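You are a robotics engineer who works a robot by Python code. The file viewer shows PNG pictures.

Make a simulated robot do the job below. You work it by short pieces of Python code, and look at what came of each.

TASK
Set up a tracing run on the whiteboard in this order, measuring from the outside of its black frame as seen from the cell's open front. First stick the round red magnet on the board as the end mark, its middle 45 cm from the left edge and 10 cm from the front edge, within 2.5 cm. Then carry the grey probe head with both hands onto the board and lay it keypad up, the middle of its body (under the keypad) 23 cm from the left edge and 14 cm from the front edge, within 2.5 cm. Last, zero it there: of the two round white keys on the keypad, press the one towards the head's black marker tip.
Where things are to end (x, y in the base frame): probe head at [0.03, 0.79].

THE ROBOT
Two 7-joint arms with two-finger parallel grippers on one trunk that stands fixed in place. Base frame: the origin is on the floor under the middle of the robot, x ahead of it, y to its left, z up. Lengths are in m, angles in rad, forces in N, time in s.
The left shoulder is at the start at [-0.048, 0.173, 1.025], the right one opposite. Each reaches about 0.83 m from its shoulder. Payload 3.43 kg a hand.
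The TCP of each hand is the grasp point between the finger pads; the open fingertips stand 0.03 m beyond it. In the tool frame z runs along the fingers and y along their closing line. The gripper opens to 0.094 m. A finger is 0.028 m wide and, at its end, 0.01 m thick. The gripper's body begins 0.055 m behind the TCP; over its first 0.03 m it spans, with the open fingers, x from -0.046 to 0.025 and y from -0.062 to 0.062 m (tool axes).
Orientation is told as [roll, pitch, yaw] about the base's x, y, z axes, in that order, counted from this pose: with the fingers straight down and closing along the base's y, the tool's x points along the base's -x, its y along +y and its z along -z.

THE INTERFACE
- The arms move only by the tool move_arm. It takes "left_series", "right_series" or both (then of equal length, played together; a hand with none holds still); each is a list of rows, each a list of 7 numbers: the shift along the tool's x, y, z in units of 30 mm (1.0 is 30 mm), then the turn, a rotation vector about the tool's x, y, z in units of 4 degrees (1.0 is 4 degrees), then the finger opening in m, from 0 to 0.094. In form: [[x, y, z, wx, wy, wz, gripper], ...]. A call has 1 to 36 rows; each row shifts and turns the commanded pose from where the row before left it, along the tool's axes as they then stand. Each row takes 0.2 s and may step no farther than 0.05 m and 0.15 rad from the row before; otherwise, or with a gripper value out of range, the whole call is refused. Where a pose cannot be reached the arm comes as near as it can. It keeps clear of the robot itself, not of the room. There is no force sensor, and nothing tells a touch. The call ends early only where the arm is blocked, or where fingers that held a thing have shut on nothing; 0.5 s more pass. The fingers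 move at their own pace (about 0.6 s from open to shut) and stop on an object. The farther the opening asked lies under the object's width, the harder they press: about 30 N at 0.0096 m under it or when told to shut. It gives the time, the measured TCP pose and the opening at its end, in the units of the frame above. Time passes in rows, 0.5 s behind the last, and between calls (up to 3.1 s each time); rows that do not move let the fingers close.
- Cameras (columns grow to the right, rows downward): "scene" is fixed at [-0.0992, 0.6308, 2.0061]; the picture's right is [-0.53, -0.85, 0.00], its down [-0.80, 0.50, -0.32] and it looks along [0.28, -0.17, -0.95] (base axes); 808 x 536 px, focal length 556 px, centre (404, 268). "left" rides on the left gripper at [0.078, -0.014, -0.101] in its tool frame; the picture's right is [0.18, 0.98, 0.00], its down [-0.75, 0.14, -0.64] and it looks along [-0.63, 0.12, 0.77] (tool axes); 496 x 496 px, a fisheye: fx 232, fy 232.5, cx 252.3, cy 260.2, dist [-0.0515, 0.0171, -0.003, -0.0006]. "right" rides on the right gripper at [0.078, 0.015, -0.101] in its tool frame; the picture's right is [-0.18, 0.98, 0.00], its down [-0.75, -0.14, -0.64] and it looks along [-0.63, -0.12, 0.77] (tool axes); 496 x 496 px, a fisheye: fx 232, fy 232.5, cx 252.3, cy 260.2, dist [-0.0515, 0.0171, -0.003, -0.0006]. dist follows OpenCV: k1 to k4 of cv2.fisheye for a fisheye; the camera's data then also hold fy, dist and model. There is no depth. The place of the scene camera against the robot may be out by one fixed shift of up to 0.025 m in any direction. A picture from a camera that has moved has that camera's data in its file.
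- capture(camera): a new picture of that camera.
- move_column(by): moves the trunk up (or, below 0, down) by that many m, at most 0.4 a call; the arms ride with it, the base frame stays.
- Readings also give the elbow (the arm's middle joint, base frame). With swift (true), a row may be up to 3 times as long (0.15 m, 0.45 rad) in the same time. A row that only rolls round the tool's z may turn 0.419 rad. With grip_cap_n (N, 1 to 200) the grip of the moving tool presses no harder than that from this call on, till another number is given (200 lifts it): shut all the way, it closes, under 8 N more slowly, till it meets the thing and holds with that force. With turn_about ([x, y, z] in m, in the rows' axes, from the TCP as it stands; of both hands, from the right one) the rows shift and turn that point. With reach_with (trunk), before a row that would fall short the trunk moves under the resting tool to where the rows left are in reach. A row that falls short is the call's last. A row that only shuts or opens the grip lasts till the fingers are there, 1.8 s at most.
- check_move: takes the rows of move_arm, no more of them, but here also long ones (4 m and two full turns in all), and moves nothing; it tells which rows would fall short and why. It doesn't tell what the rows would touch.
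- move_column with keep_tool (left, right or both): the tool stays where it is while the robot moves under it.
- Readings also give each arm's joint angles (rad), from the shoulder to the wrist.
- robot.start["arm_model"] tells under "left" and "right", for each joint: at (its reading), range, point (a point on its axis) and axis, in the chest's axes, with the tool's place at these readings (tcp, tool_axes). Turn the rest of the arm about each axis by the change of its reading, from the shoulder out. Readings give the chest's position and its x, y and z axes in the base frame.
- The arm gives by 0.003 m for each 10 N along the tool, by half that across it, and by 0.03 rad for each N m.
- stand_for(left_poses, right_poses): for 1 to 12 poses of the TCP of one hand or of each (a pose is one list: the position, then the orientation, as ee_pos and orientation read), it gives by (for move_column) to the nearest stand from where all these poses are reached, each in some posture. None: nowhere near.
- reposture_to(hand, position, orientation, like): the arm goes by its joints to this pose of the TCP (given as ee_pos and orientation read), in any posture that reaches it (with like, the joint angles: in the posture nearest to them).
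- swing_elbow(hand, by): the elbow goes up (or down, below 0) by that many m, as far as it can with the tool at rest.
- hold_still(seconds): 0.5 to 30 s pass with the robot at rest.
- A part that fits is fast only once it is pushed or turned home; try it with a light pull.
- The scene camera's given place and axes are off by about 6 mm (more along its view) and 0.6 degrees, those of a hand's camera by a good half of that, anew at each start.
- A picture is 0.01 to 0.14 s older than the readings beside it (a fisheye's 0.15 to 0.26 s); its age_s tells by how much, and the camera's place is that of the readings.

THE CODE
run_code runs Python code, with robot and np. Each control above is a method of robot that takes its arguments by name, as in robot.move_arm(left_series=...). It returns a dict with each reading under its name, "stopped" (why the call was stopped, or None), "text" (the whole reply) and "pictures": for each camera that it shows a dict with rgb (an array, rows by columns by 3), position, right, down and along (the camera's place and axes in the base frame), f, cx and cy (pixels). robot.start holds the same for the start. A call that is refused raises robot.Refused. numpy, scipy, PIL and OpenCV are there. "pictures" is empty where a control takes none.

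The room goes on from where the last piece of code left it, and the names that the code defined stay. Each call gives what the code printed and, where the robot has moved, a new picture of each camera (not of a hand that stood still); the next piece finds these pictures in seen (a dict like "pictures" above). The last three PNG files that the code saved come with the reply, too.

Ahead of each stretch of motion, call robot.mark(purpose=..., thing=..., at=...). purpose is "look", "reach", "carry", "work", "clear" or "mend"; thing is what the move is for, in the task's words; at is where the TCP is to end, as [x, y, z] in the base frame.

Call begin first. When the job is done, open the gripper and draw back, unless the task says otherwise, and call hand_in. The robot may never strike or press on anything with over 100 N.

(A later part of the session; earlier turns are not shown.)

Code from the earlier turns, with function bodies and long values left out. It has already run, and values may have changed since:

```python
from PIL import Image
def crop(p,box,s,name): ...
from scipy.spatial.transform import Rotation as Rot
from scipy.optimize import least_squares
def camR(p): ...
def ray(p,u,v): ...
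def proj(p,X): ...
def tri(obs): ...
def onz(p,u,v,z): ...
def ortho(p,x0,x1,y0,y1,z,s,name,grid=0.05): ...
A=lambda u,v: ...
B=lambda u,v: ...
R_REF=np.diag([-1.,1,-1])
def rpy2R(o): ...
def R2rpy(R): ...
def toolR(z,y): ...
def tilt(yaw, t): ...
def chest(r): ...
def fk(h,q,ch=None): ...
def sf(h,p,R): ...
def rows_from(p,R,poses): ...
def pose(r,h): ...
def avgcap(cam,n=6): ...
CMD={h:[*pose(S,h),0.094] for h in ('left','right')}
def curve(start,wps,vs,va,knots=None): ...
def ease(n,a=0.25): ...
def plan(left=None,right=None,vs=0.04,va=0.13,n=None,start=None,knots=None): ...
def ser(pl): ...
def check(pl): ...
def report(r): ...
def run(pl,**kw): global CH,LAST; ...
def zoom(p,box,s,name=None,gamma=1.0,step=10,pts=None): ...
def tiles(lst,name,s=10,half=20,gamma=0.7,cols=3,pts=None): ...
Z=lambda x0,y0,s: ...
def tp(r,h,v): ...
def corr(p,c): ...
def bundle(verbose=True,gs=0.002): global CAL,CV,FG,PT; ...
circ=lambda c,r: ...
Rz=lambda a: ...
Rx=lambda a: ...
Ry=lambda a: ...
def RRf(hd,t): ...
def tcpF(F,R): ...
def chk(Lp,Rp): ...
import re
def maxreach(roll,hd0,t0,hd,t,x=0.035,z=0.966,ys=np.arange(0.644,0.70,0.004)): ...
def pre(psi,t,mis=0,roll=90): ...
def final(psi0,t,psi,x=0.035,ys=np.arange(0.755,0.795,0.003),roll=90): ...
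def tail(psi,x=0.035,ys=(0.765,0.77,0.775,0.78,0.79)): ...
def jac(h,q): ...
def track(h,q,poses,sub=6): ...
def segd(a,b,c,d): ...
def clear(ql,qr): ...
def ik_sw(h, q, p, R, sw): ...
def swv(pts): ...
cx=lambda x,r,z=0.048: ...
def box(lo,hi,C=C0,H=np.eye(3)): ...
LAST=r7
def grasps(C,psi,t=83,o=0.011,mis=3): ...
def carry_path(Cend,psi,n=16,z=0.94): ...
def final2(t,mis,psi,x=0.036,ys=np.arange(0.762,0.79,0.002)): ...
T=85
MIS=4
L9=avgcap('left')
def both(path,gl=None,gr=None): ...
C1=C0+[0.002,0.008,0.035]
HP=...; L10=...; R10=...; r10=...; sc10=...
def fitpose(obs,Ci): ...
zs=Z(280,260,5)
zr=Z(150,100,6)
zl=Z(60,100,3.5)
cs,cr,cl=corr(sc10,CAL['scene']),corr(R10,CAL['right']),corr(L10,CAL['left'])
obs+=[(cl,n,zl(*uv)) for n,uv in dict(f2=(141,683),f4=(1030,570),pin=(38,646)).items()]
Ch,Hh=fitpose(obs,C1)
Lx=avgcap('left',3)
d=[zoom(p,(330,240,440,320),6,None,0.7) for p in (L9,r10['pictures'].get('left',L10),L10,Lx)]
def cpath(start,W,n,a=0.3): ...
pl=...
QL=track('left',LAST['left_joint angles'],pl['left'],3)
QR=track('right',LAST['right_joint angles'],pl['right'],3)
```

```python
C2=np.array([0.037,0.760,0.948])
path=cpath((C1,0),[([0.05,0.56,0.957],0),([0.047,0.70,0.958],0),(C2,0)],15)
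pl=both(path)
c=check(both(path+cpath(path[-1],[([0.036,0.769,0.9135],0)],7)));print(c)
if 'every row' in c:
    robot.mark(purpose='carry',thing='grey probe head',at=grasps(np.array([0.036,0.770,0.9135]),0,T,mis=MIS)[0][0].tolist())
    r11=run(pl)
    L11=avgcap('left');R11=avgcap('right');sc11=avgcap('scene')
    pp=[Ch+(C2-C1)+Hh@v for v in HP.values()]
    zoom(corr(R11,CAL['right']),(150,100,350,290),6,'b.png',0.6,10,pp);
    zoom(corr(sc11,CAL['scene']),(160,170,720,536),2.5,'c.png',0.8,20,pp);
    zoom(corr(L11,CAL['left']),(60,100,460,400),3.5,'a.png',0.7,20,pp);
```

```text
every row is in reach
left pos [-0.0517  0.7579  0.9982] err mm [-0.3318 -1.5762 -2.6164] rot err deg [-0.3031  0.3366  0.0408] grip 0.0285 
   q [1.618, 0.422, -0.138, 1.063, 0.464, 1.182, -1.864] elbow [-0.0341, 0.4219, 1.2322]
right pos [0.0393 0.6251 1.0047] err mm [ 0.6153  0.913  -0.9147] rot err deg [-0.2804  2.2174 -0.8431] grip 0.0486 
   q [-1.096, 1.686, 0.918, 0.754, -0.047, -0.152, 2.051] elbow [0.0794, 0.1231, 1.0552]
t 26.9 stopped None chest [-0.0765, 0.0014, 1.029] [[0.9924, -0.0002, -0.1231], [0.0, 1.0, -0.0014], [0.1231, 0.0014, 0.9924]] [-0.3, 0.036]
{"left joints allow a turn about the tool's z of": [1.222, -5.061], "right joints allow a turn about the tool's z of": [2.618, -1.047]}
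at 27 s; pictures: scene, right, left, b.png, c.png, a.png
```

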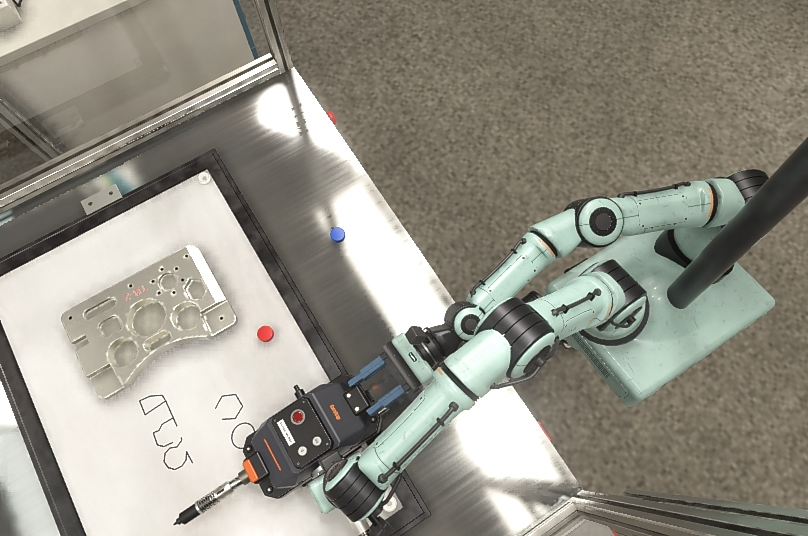

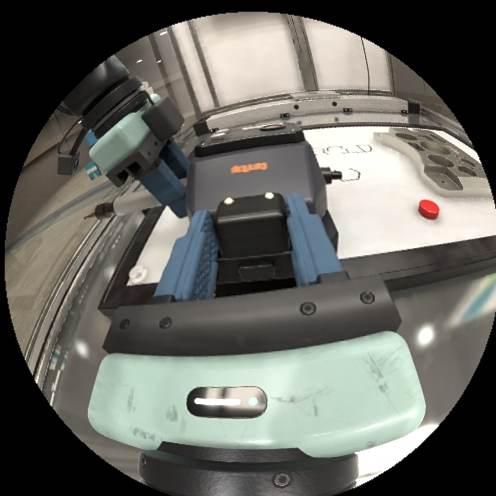

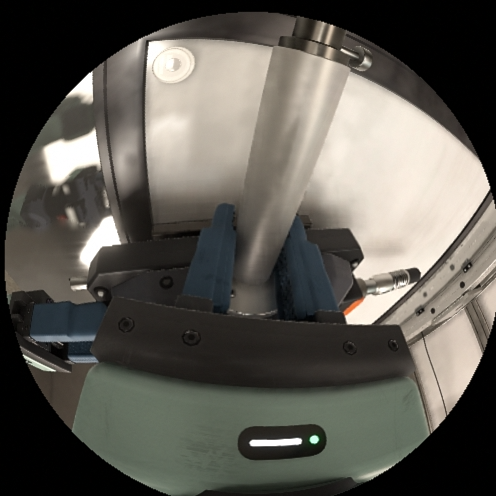

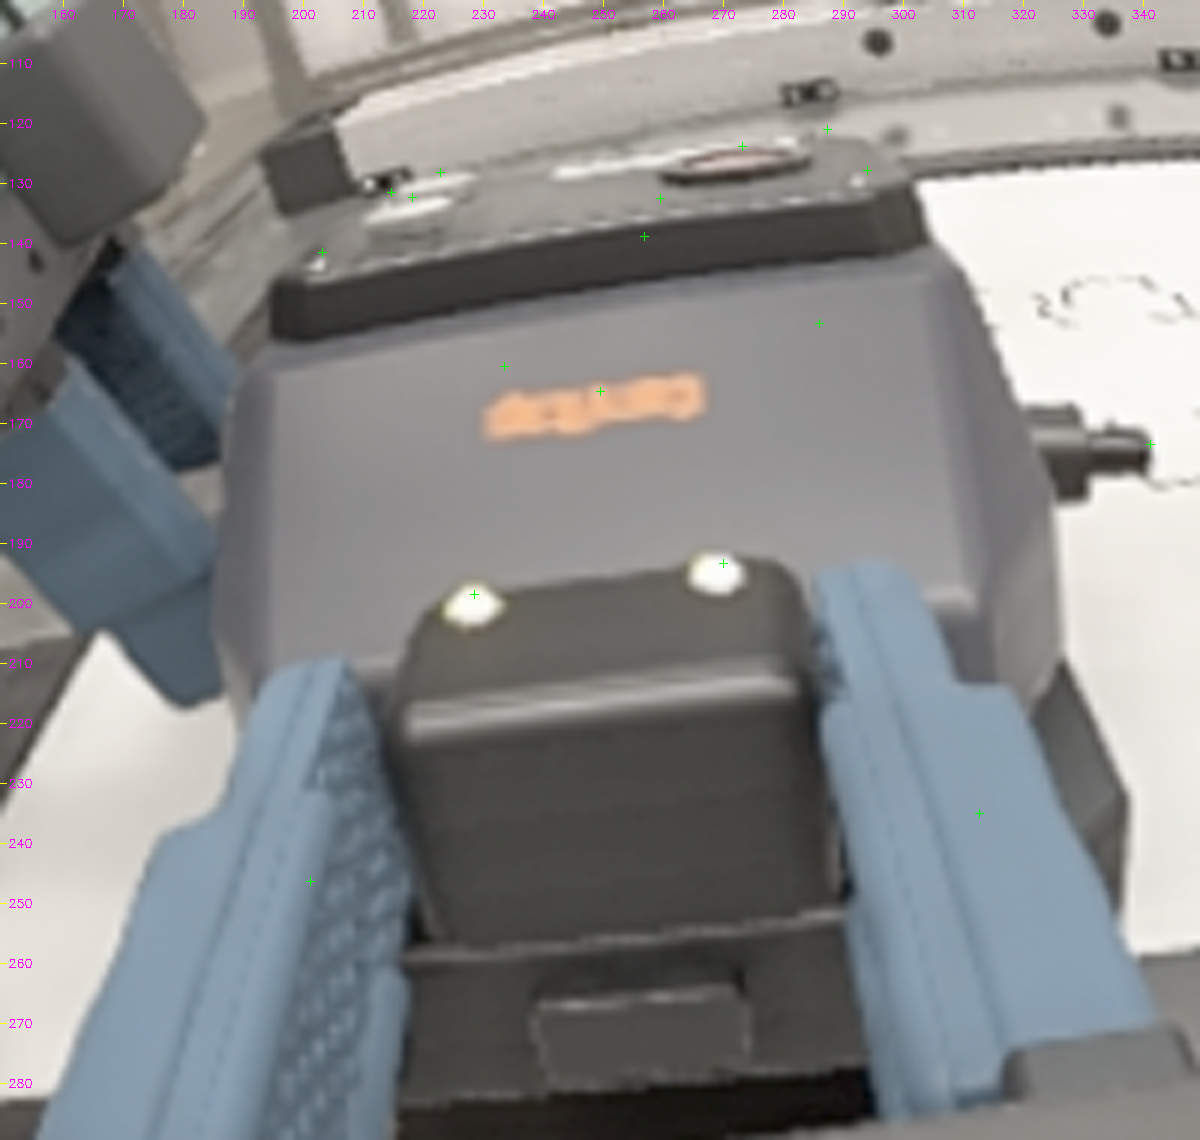

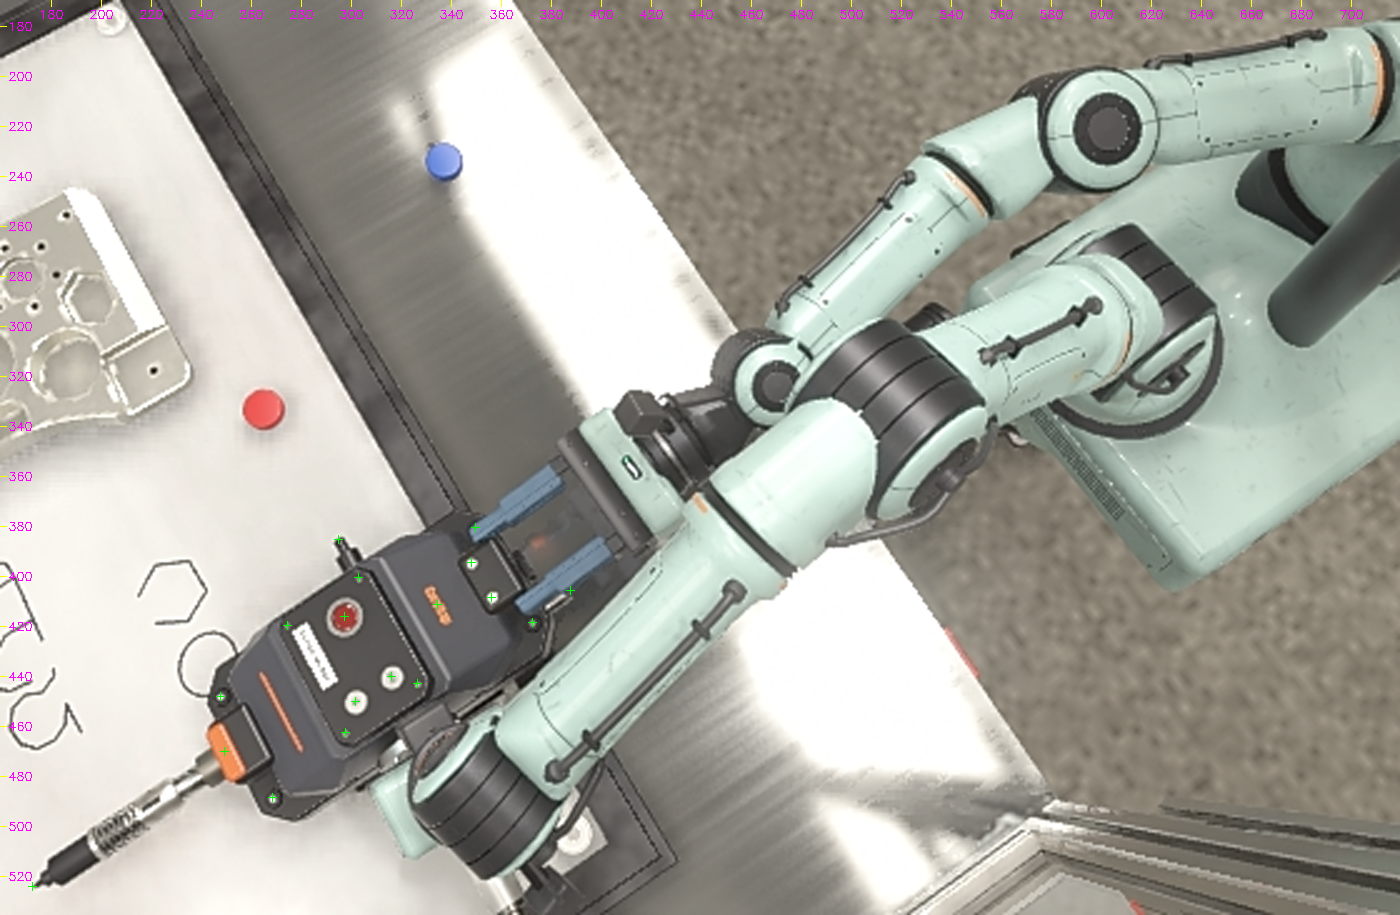

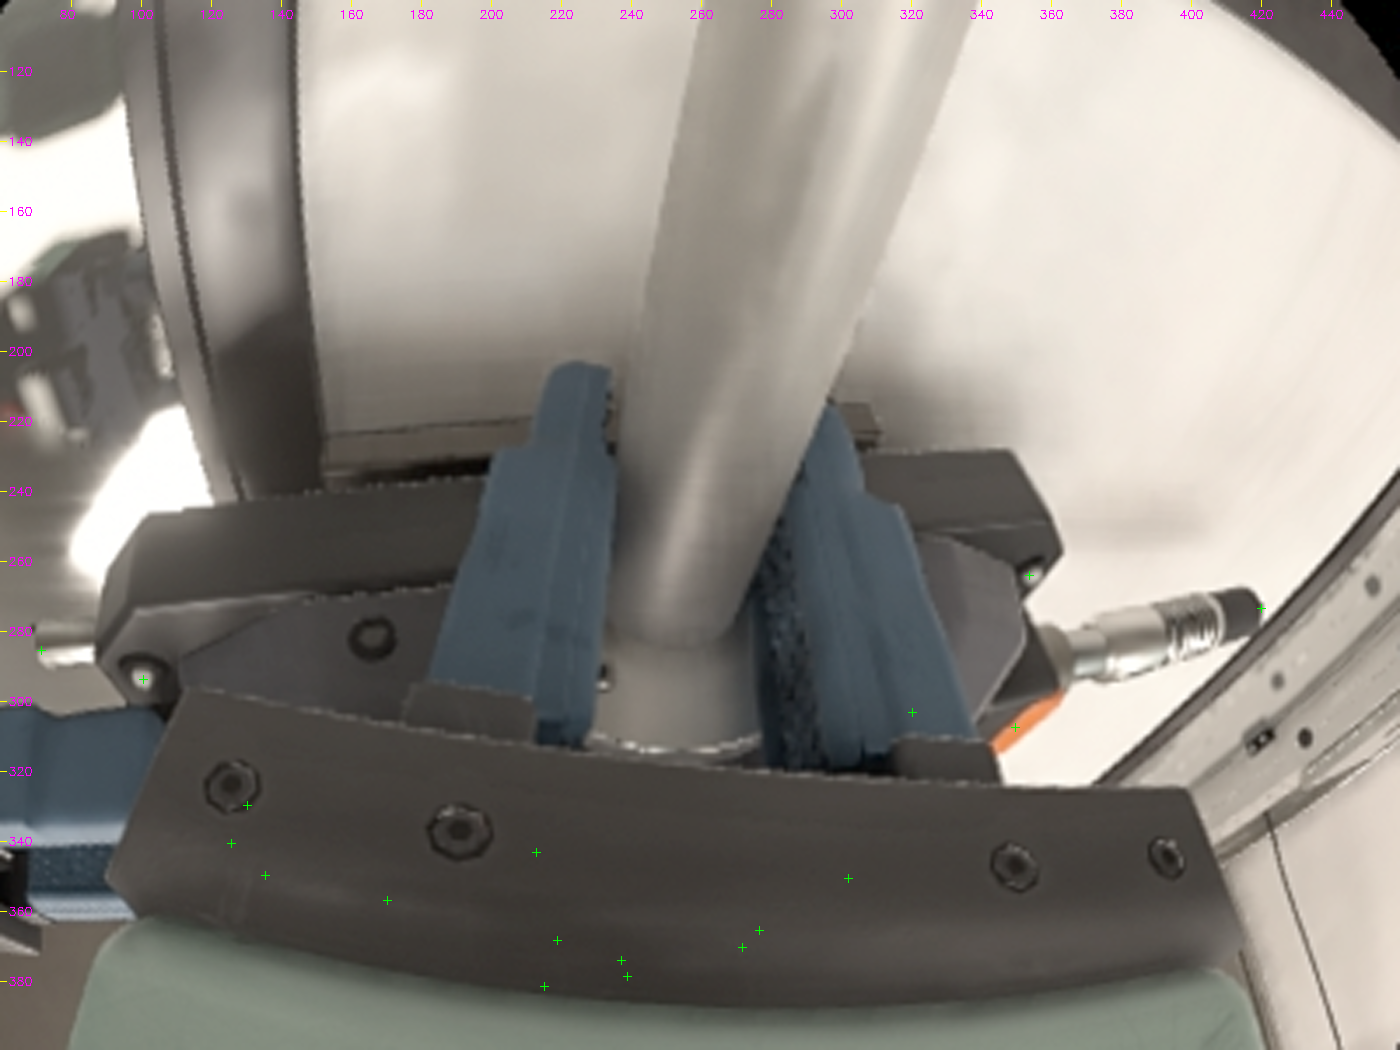

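```python
def down(x,y,psi,n=8): return cpath((C2,0),[([x,y-0.001,0.936],psi),([x,y,0.9135],psi)],n)
for psi in (-4,-2,0,2):
  for x in (0.036,0.042):
    out=[]
    for y in (0.768,0.769,0.770,0.771,0.772,0.774):
        t=check(both(down(x,y,psi)))
        out.append((y,'ok' if 'every' in t else t[29:38]+re.search(r'by [\d.]+',t).group(0)))
    print(psi,x,out)
print(robot.check_move(**ser(both(down(0.036,0.778,0))))['text'])
```

```text
-4 0.036 [(0.768, 'ok'), (0.769, 'row 5, 7 by 0.007'), (0.77, 'row 4, 7 by 0.005'), (0.771, 'row 4, 5,by 0.006'), (0.772, 'row 2, 3,by 0.003'), (0.774, 'row 2, 3,by 0.004')]
-4 0.042 [(0.768, 'ok'), (0.769, 'ok'), (0.77, 'row 5, 7 by 0.006'), (0.771, 'ok'), (0.772, 'row 4, 5,by 0.006'), (0.774, 'row 2, 3,by 0.004')]
-2 0.036 [(0.768, 'ok'), (0.769, 'ok'), (0.77, 'row 7 (roby 0.005'), (0.771, 'row 4, 5,by 0.005'), (0.772, 'row 2 (roby 0.003'), (0.774, 'row 2, 5,by 0.004')]
-2 0.042 [(0.768, 'ok'), (0.769, 'ok'), (0.77, 'ok'), (0.771, 'row 5, 7 by 0.006'), (0.772, 'row 4, 5,by 0.005'), (0.774, 'row 2, 7 by 0.004')]
0 0.036 [(0.768, 'ok'), (0.769, 'ok'), (0.77, 'ok'), (0.771, 'ok'), (0.772, 'row 2 (roby 0.003'), (0.774, 'row 2, 7 by 0.004')]
0 0.042 [(0.768, 'ok'), (0.769, 'ok'), (0.77, 'ok'), (0.771, 'ok'), (0.772, 'ok'), (0.774, 'row 2, 5,by 0.004')]
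2 0.036 [(0.768, 'ok'), (0.769, 'ok'), (0.77, 'ok'), (0.771, 'ok'), (0.772, 'row 7 (roby 0.004'), (0.774, 'row 2, 3,by 0.003')]
2 0.042 [(0.768, 'ok'), (0.769, 'ok'), (0.77, 'ok'), (0.771, 'ok'), (0.772, 'row 7 (roby 0.005'), (0.774, 'row 3, 4,by 0.008')]
right hand would fall short: row 2, 3 (row 2: the arm would meet the other arm; short by 0.005 m and 0.0 rad; no clear posture reaches the last pose from here; with reach_with the robot looks for a place from which the rows are in reach)
at 27 s; pictures: scene
```

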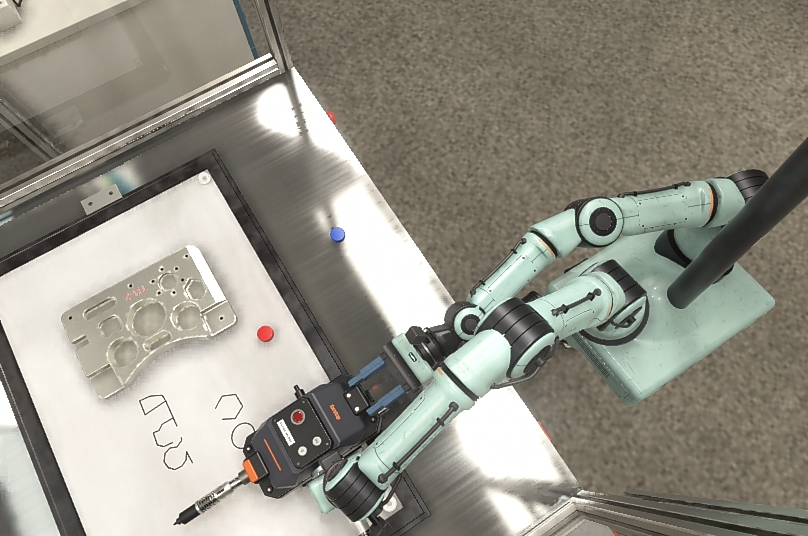

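```python
C3=np.array([0.037,0.770,0.9135])
pl=both(down(C3[0],C3[1],0))
c=check(pl);print(c)
if 'every row' in c:
    robot.mark(purpose='carry',thing='grey probe head',at=pl['left'][-1][0].tolist())
    r12=run(pl)
    L12=avgcap('left');R12=avgcap('right');sc12=avgcap('scene')
    pp=[C3+v for v in HP.values()]
    zoom(corr(R12,CAL['right']),(150,100,350,290),6,'b.png',0.6,10,pp);
    zoom(corr(sc12,CAL['scene']),(160,340,420,536),5,'c.png',0.8,20,pp);
    zoom(corr(L12,CAL['left']),(60,100,460,400),3.5,'a.png',0.7,20,pp);
```

```text
every row is in reach
left pos [-0.0525  0.7682  0.9727] err mm [-1.1318 -1.2762  6.3836] rot err deg [ 0.3099  0.0844 -0.197 ] grip 0.025 
   q [1.185, 0.618, -0.988, 1.051, 1.028, 1.326, -2.096] elbow [0.0217, 0.4492, 1.1872]
right pos [0.0382 0.6355 0.9715] err mm [-0.4847  1.313   0.3853] rot err deg [ 0.3117  0.0382 -0.8612] grip 0.0486 
   q [-1.122, 1.834, 1.089, 0.595, -0.206, -0.099, 1.97] elbow [0.0559, 0.1323, 1.0189]
t 30.4 stopped None chest [-0.0778, -0.0007, 1.0284] [[0.9924, 0.0, -0.1232], [0.0, 1.0, 0.0003], [0.1232, -0.0003, 0.9924]] [-0.3, 0.036]
{"left joints allow a turn about the tool's z of": [0.873, -5.061], "right joints allow a turn about the tool's z of": [1.571, 0.0]}
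at 30 s; pictures: scene, right, left, b.png, c.png, a.png
```

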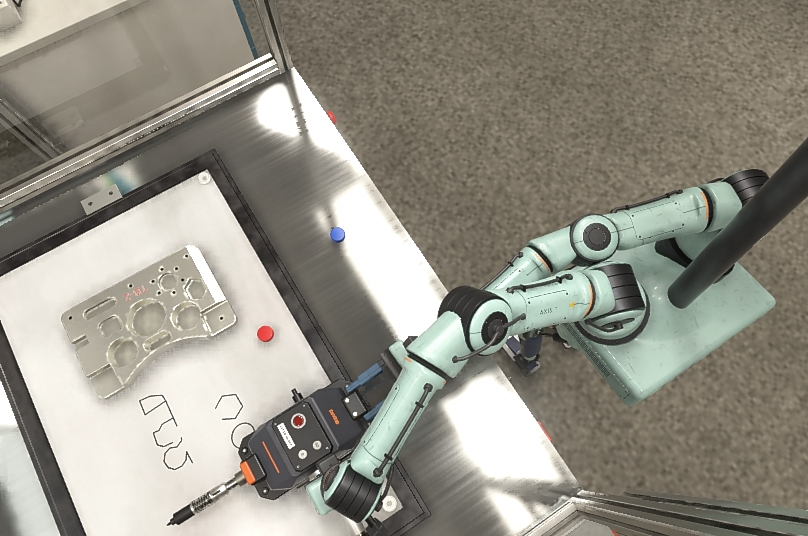

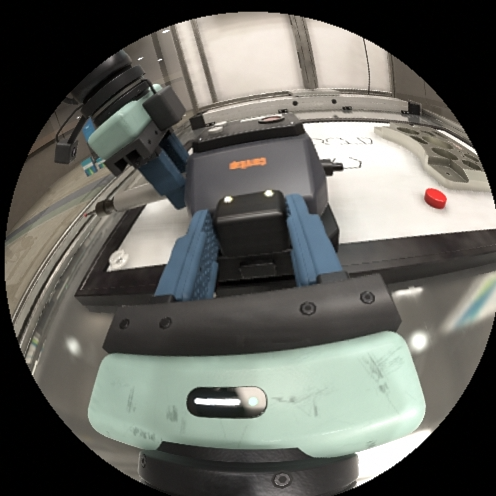

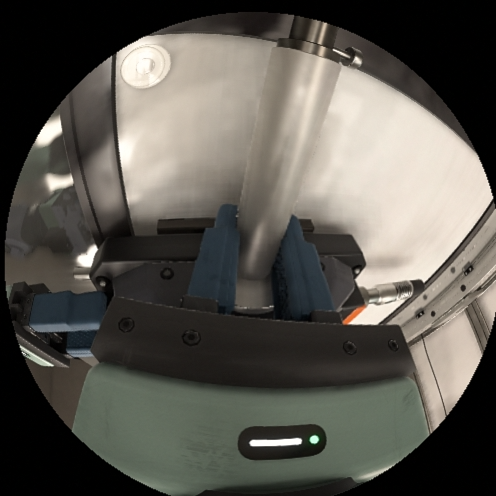

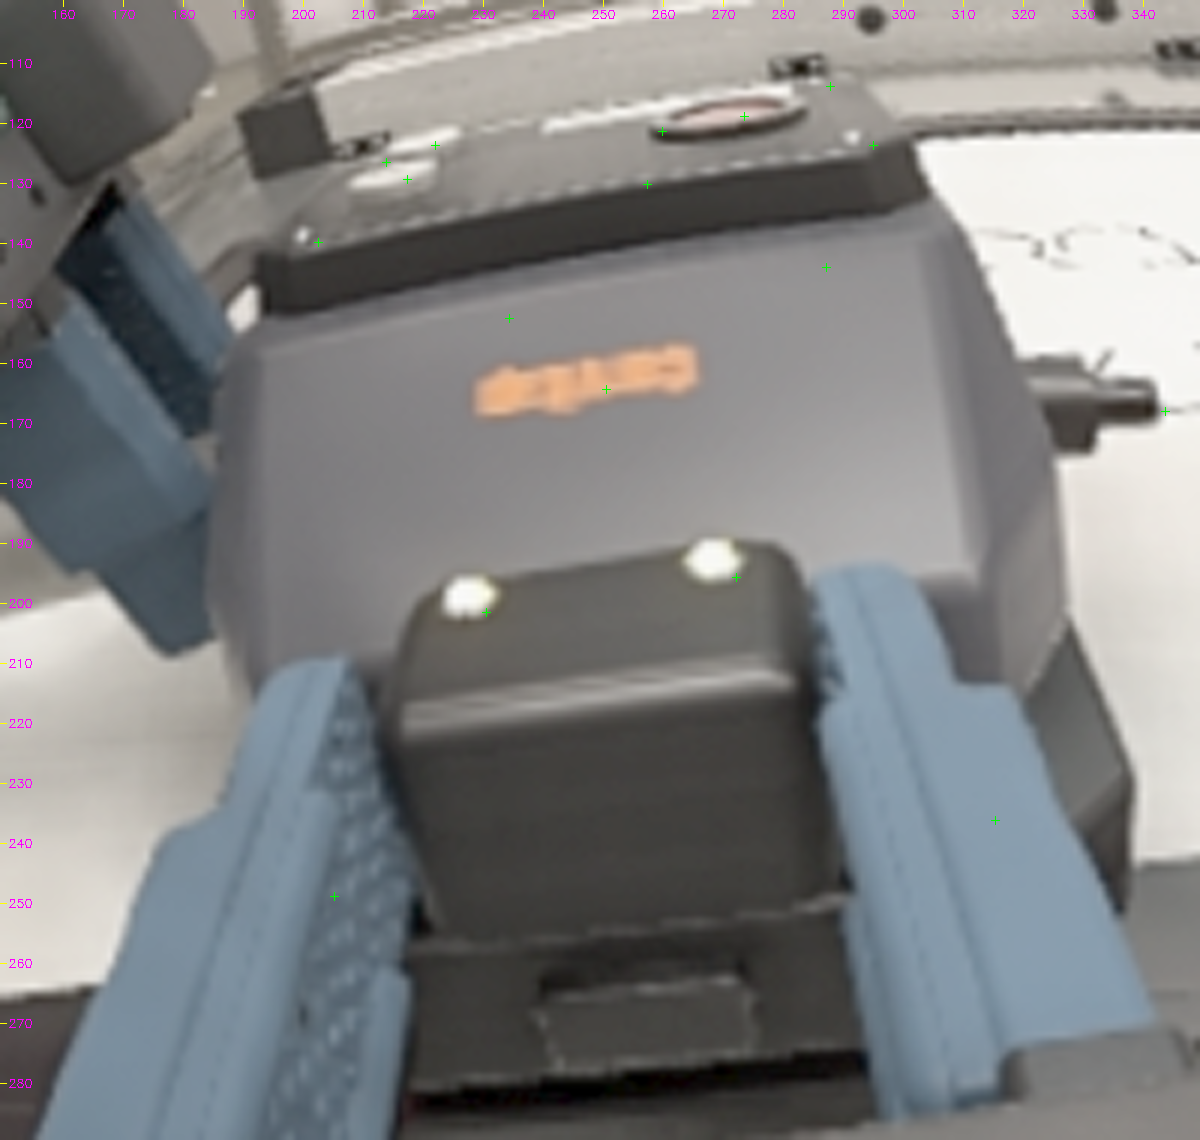

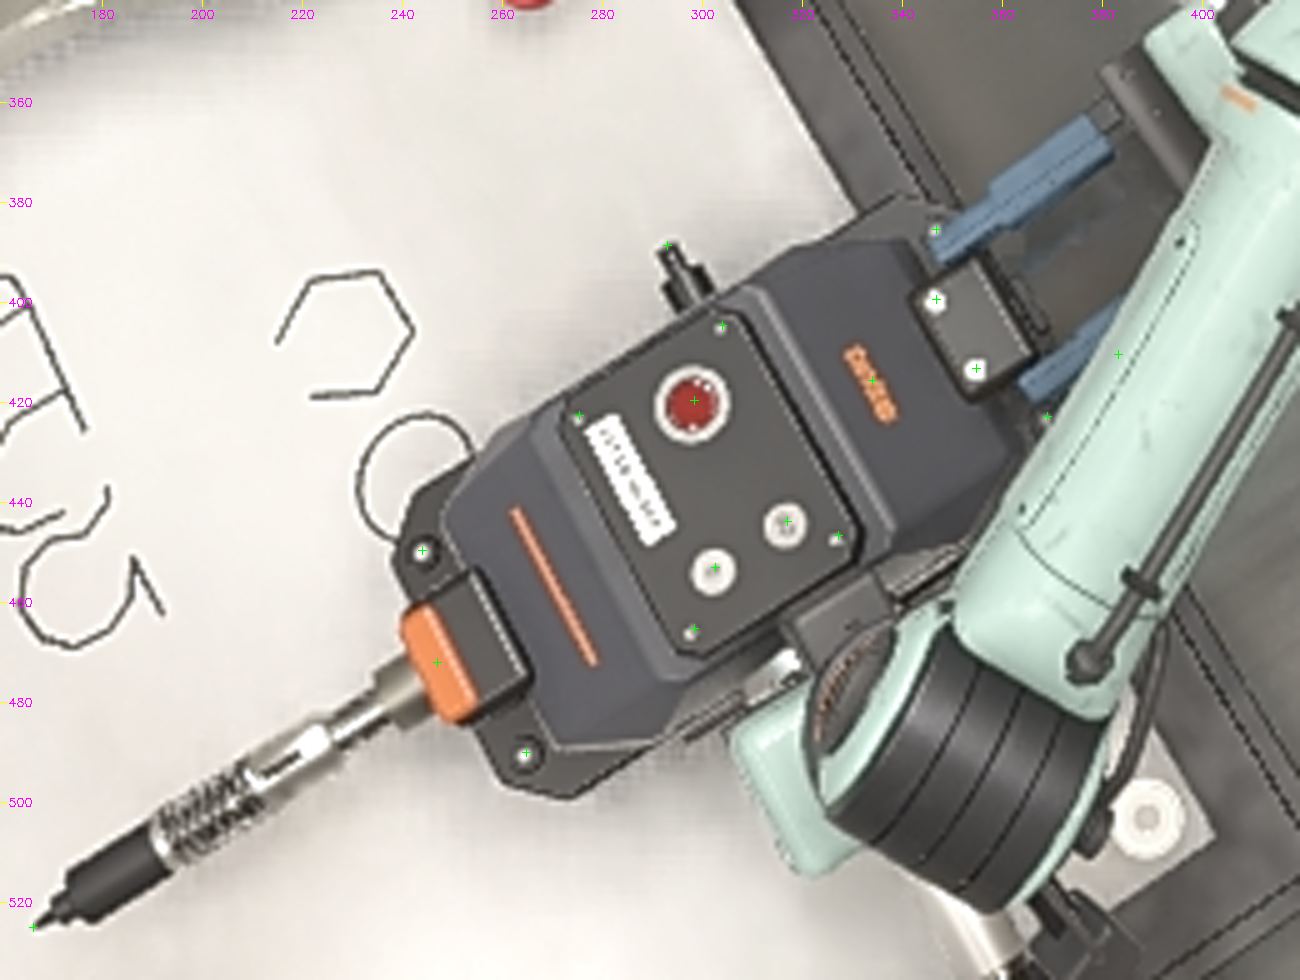

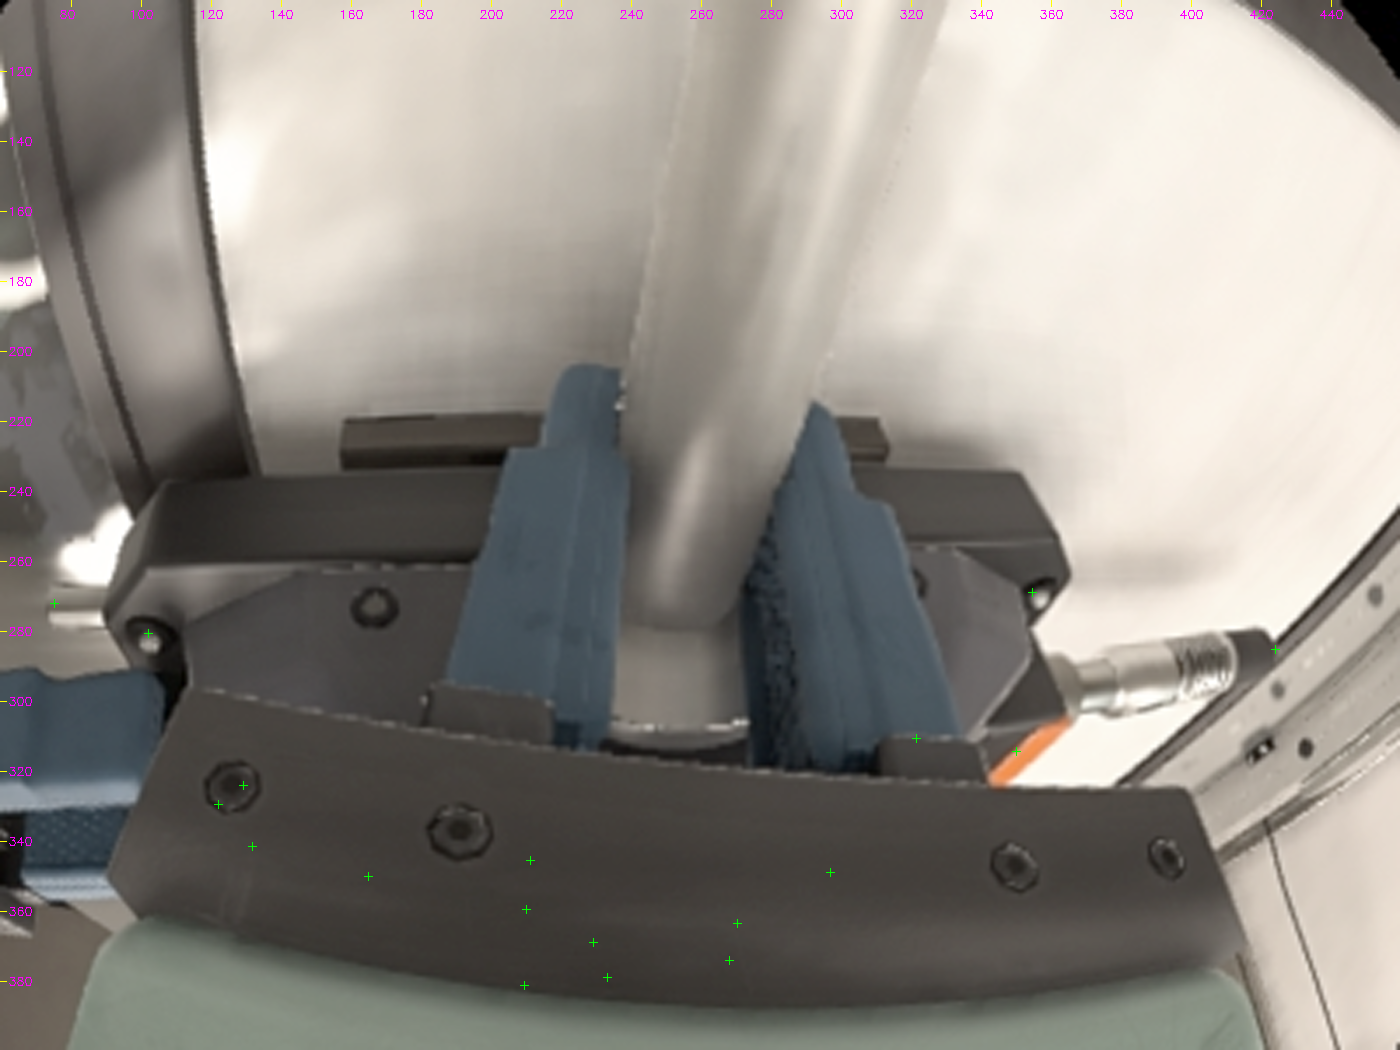

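```python
zs=Z(160,340,5)
cs,cr,cl=corr(sc12,CAL['scene']),corr(R12,CAL['right']),corr(L12,CAL['left'])
obs=[(cs,n,zs(*uv)) for n,uv in dict(k1=(713,571),k2=(785,525),redbtn=(692,404),ks1=(720,328),ks2=(836,539),ks3=(578,419),ks4=(690,633),s1=(934,300),s2=(975,370),f3=(422,551),f4=(525,755),mtip=(33,928)).items()]
fitpose(obs,C3)
obs+=[(cr,n,zr(*uv)) for n,uv in dict(s1=(712,559),s2=(468,596),logo=(586,381),ks2=(303,236),ks1=(852,137),redbtn=(728,113),gland=(1153,400)).items()]
obs+=[(cl,n,zl(*uv)) for n,uv in dict(f2=(150,641),f4=(1040,599)).items()]
Ch,Hh=fitpose(obs,C3)
print('clear now',clear(LAST['left_joint angles'],LAST['right_joint angles']))
def both2(path,dz=0.007):
    o=both(path)
    o['left']=[(p+[0,0,dz],R,g) for p,R,g in o['left']];return o
for y in (0.772,0.774,0.776,0.778,0.780,0.782):
    pl=both2([(C3,0)]+cpath((C3,0),[([0.037,y,0.9145],0)],4))
    qr=track('right',LAST['right_joint angles'],pl['right'],3)[-1]
    print(y,check(pl)[:150],np.round(qr,2),clear(LAST['left_joint angles'],qr))
zoom(sc12,(470,190,670,350),6,'c.png',0.8,20);
```

```text
C [0.0364 0.7699 0.9159] rot deg [-0.5849 -0.1803 -0.0815] rms 0.14484498738936522 
 mid [0.0363 0.7704 0.9639] tip [0.0364 1.0437 0.963 ] base corners z [np.float64(0.9163), np.float64(0.9151), np.float64(0.9167), np.float64(0.9155)]
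C [0.0355 0.7707 0.9154] rot deg [-0.0868  0.0118 -0.2955] rms 0.6030792228221116 
 mid [0.0355 0.7708 0.9634] tip [0.0366 1.044  0.9649] base corners z [np.float64(0.9155), np.float64(0.9153), np.float64(0.9155), np.float64(0.9153)]
clear now [0.1042 0.1    0.1996 0.1596]
0.772 every row is in reach [-1.13  1.84  1.11  0.55 -0.22 -0.05  1.96] [0.1019 0.0989 0.1985 0.1597]
0.774 every row is in reach [-1.15  1.86  1.14  0.51 -0.24 -0.03  1.96] [0.0967 0.0949 0.1984 0.1581]
0.776 every row is in reach [-1.17  1.87  1.17  0.46 -0.25 -0.    1.95] [0.0903 0.0897 0.1982 0.1565]
0.778 every row is in reach [-1.2   1.89  1.21  0.4  -0.27  0.03  1.93] [0.0818 0.0822 0.1981 0.1549]
0.78 right hand would fall short: row 3 (row 3: the arm would meet the other arm; short by 0.004 m and 0.0 rad; no clear posture reaches the last pose from [-1.25  1.92  1.3   0.29 -0.29  0.09  1.88] [0.0659 0.0675 0.1979 0.1533]
0.782 right hand would fall short: row 3 (row 3: the arm would meet the other arm; short by 0.004 m and 0.0 rad; no clear posture reaches the last pose from [-1.27  1.93  1.38  0.24 -0.37  0.11  1.89] [0.0585 0.0605 0.1977 0.1529]
at 30 s; pictures: scene, c.png
```

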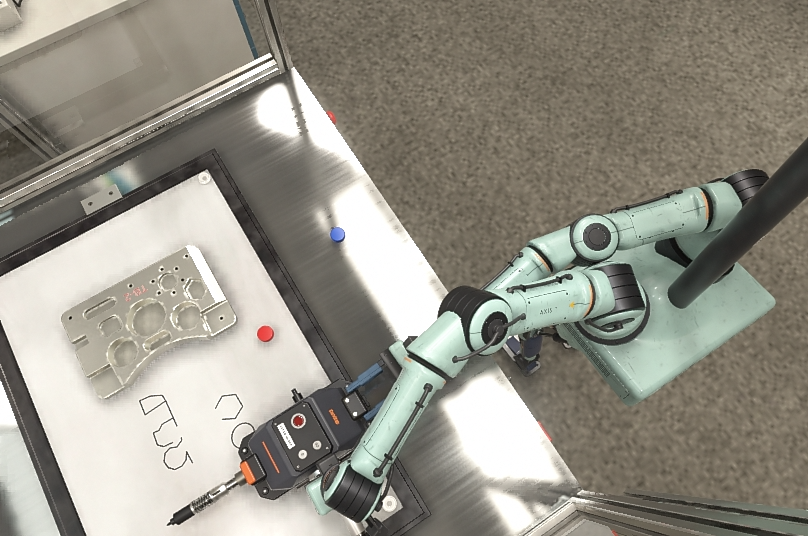

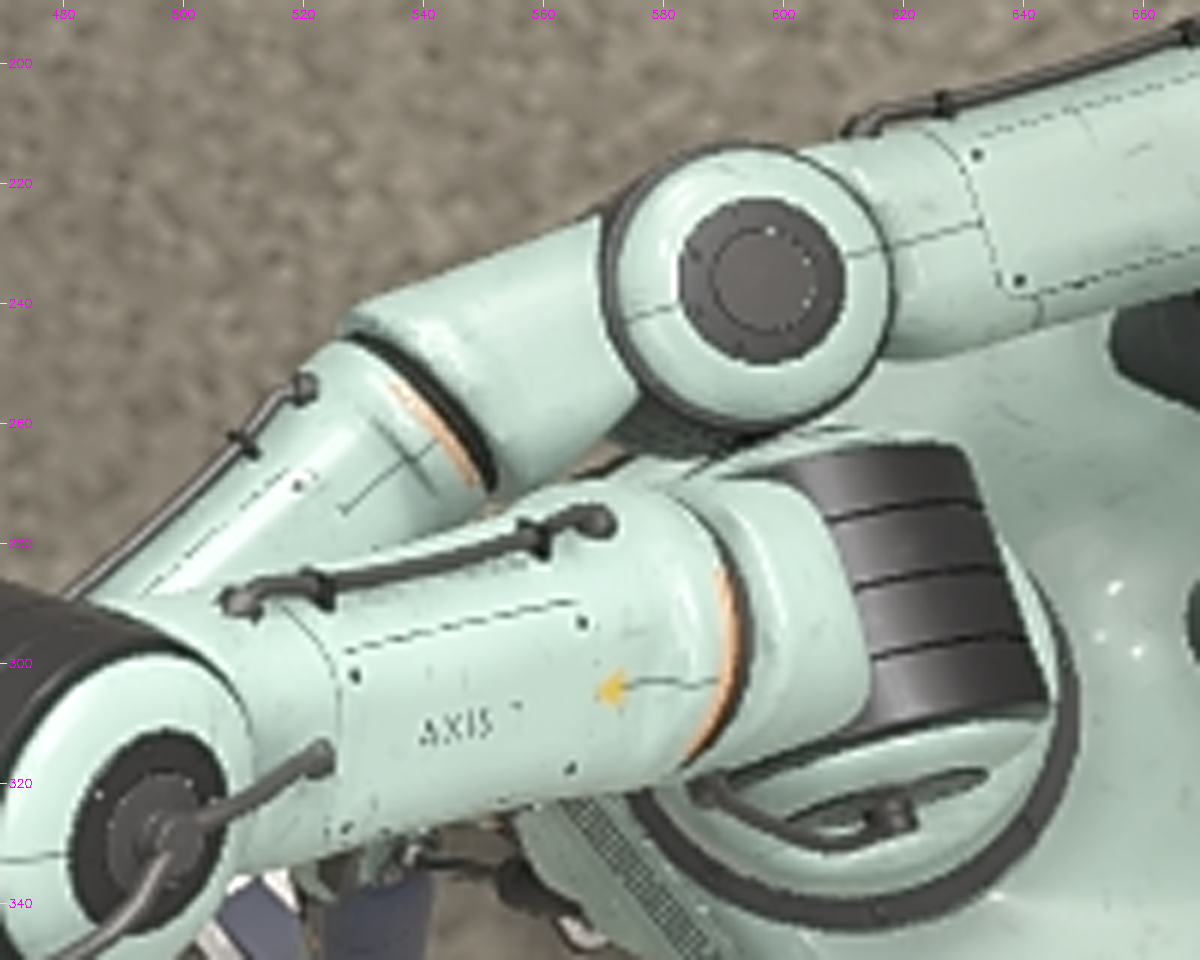

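```python
pL,RL_=CMD['left'][:2];pR,RR_=CMD['right'][:2]
up=np.array([0,0,0.007])
pl={'left':[(pL+up*0.5,RL_,0.0),(pL+up,RL_,0.0),(pL+up,RL_,0.0)]+[(pL+up+np.array([0,0.014,0])*u,RL_,0.0) for u in ease(5,0.3)]}
pl['right']=[(pR,RR_,0.049)]*len(pl['left'])
c=check(pl);print(c)
if 'every row' in c:
    robot.mark(purpose='carry',thing='grey probe head',at=pl['left'][-1][0].tolist())
    r13=run(pl)
    L13=avgcap('left');R13=avgcap('right');sc13=avgcap('scene')
    pp=[np.array([0.036,0.781,0.9153])+v for v in HP.values()]
    zoom(corr(R13,CAL['right']),(150,100,350,290),6,'b.png',0.6,10,pp);
    zoom(corr(sc13,CAL['scene']),(150,340,410,536),5,'c.png',0.8,20,pp);
```

```text
every row is in reach
left pos [-0.0505  0.7839  0.9747] err mm [0.8682 0.4238 1.3836] rot err deg [-0.1413  0.1022 -0.5037] grip 0.025 
   q [1.258, 0.675, -0.962, 0.906, 1.047, 1.386, -2.042] elbow [0.011, 0.4582, 1.1711]
right pos [0.0386 0.6351 0.9712] err mm [-0.0847  0.913   0.0853] rot err deg [-0.0985  0.258  -0.2417] grip 0.0486 
   q [-1.114, 1.826, 1.08, 0.606, -0.197, -0.087, 1.974] elbow [0.0578, 0.1304, 1.0201]
t 32.3 stopped None chest [-0.0766, 0.0011, 1.0286] [[0.9924, -0.0001, -0.1232], [0.0, 1.0, -0.0005], [0.1232, 0.0005, 0.9924]] [-0.3, 0.036]
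{"left joints allow a turn about the tool's z of": [0.175, -5.061], "right joints allow a turn about the tool's z of": [1.571, 0.0]}
at 32 s; pictures: scene, left, b.png, c.png
```

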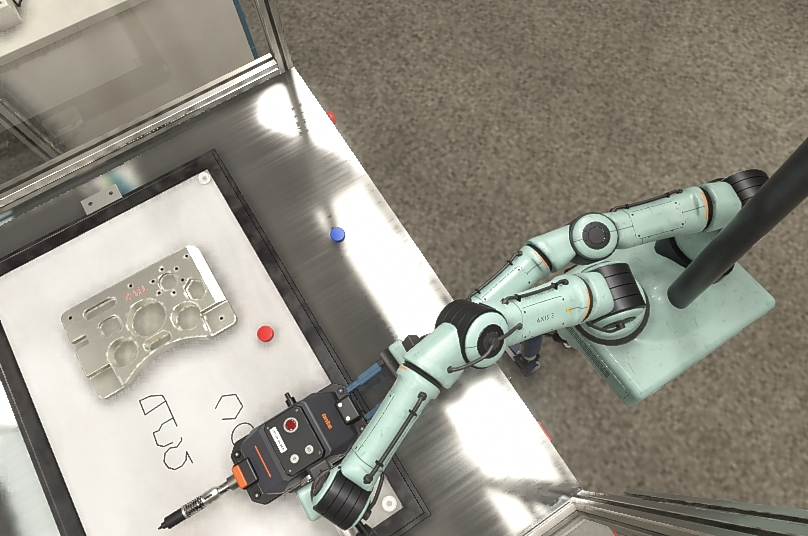

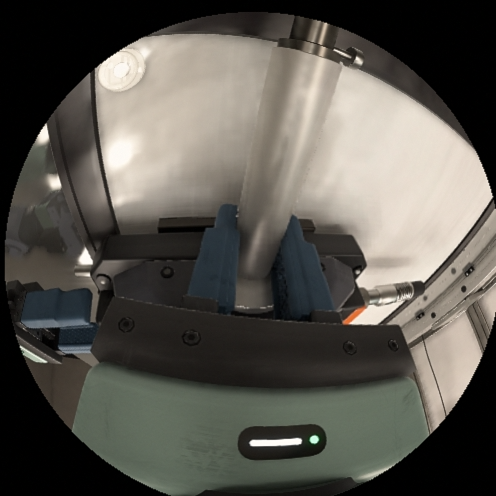

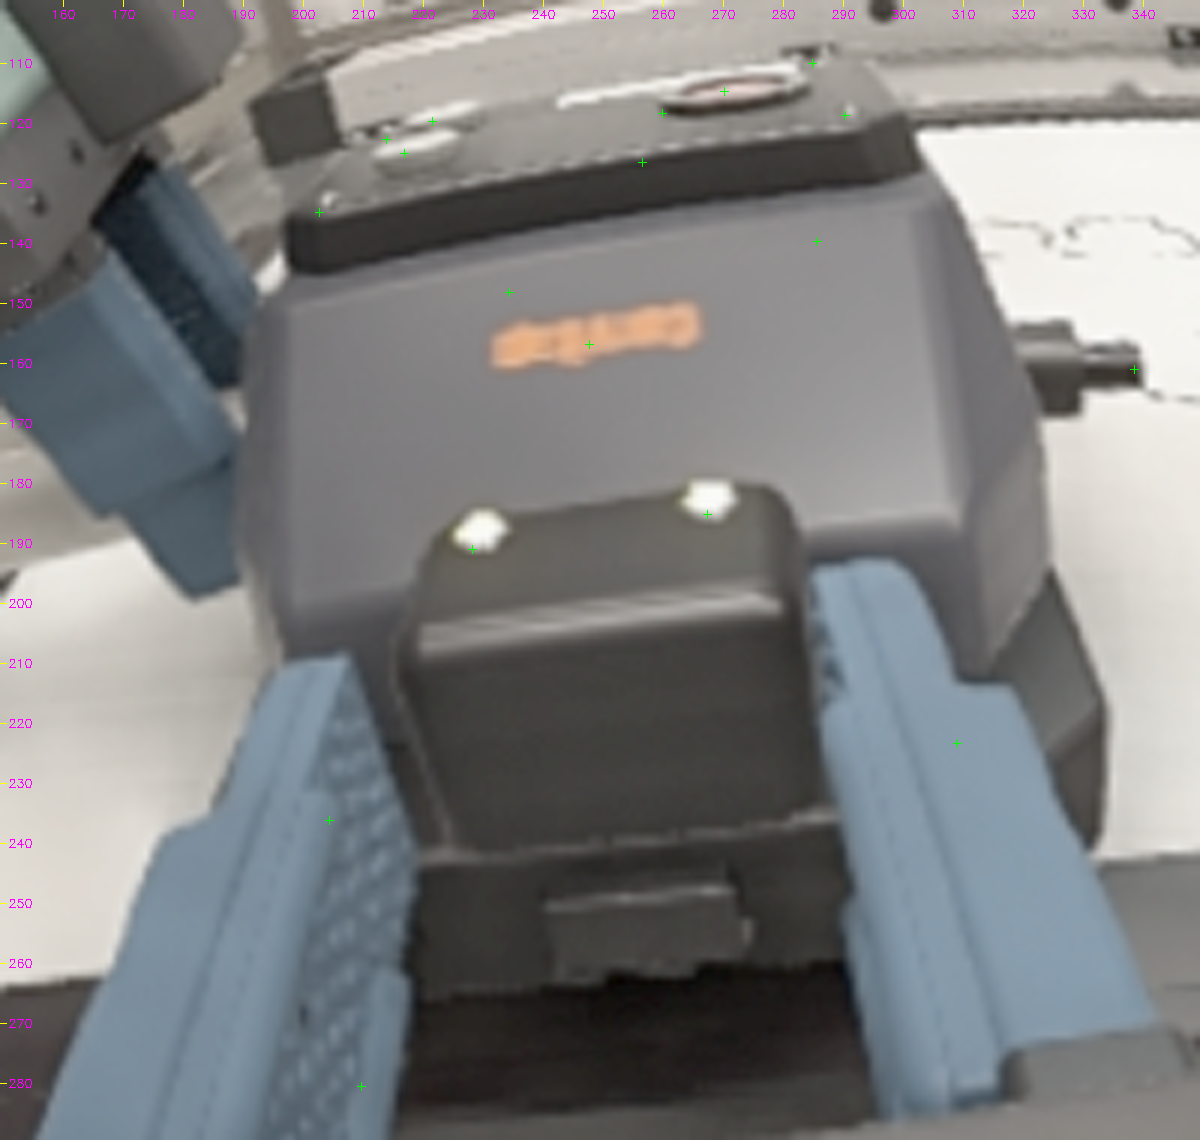

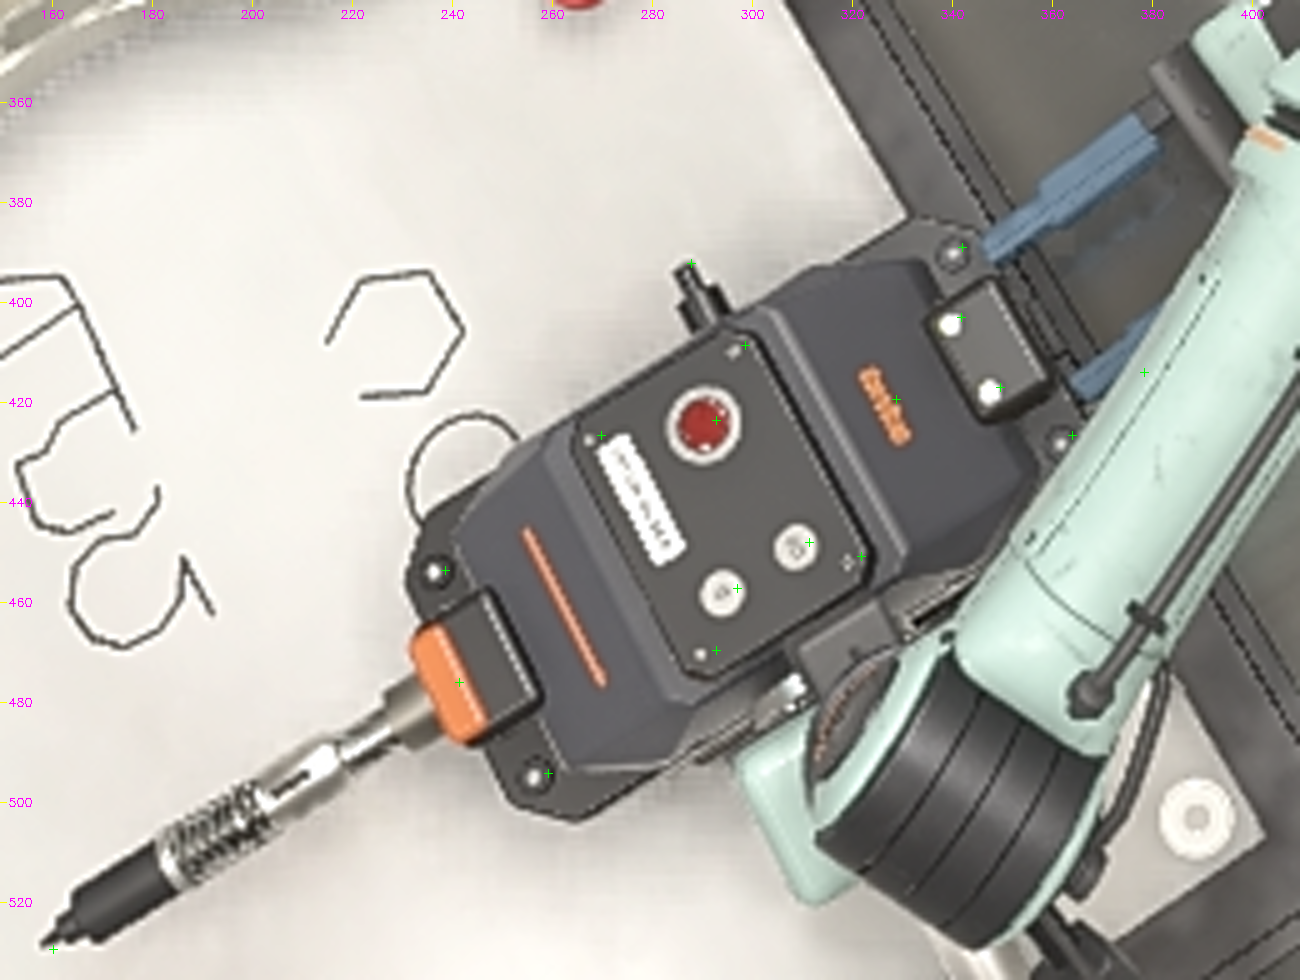

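```python
zs=Z(150,340,5);cs=corr(sc13,CAL['scene'])
obs=[(cs,n,zs(*uv)) for n,uv in dict(k1=(722,593),k2=(795,547),redbtn=(703,425),ks1=(734,350),ks2=(847,562),ks3=(589,440),ks4=(700,654),s1=(950,324),s2=(989,392),f1=(952,255),f2=(1060,442),f3=(433,571),f4=(534,777),mtip=(39,948)).items()]
Ch,Hh=fitpose(obs,C3)
K1=Ch+Hh@HP['k1'];K2=Ch+Hh@HP['k2'];print('keys',K1,K2)
RK=Rx(21)@R_REF
Fk=K1+[0,0.0065,0.003]
pL,RL_=CMD['left'][:2];pR,RR_=CMD['right'][:2]
st={'left':[pL,RL_,0.048],'right':[pR,RR_,0.06]}
pl=plan(left=[(pL-0.055*RL_[:,2],RL_,0.048),(tcpF(Fk+[-0.04,-0.008,0.028],RK),Rx(18)@tilt(0,4),0.0),(tcpF(Fk+[0,0,0.022],RK),RK,0.0)],
        right=[([0.075,0.51,1.0],RR_,0.075),([0.19,0.29,1.01],RR_,0.09)],start=st,vs=0.04)
pl={h:[tuple(st[h])]+pl[h] for h in pl}
for (p,R,g) in pl['left']: print(p+0.03*R[:,2],round(g,3))
print(check(pl))
```

```text
C [0.0366 0.7857 0.9137] rot deg [-0.0876  0.3953 -0.458 ] rms 0.1409035286761052 
 mid [0.0369 0.7857 0.9617] tip [0.0388 1.059  0.9632] base corners z [np.float64(0.9143), np.float64(0.9141), np.float64(0.9134), np.float64(0.9132)]
keys [0.0094 0.7979 1.0179] [0.0092 0.77   1.0179]
[-0.0462  0.7896  0.9444] 0.048
[-0.0484  0.7877  0.9495] 0.048
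[-0.0519  0.7842  0.9598] 0.048
[-0.0547  0.7805  0.975 ] 0.048
[-0.0556  0.7786  0.9899] 0.048
[-0.0554  0.7792  1.0048] 0.042
[-0.0506  0.7829  1.0222] 0.029
[-0.0421  0.7882  1.0382] 0.017
[-0.032   0.7934  1.0476] 0.004
[-0.0211  0.7974  1.0484] 0.0
[-0.0069  0.801   1.0472] 0.0
[0.0039 0.8033 1.0448] 0.0
[0.0094 0.8044 1.0429] 0.0
every row is in reach
at 32 s; pictures: scene
```

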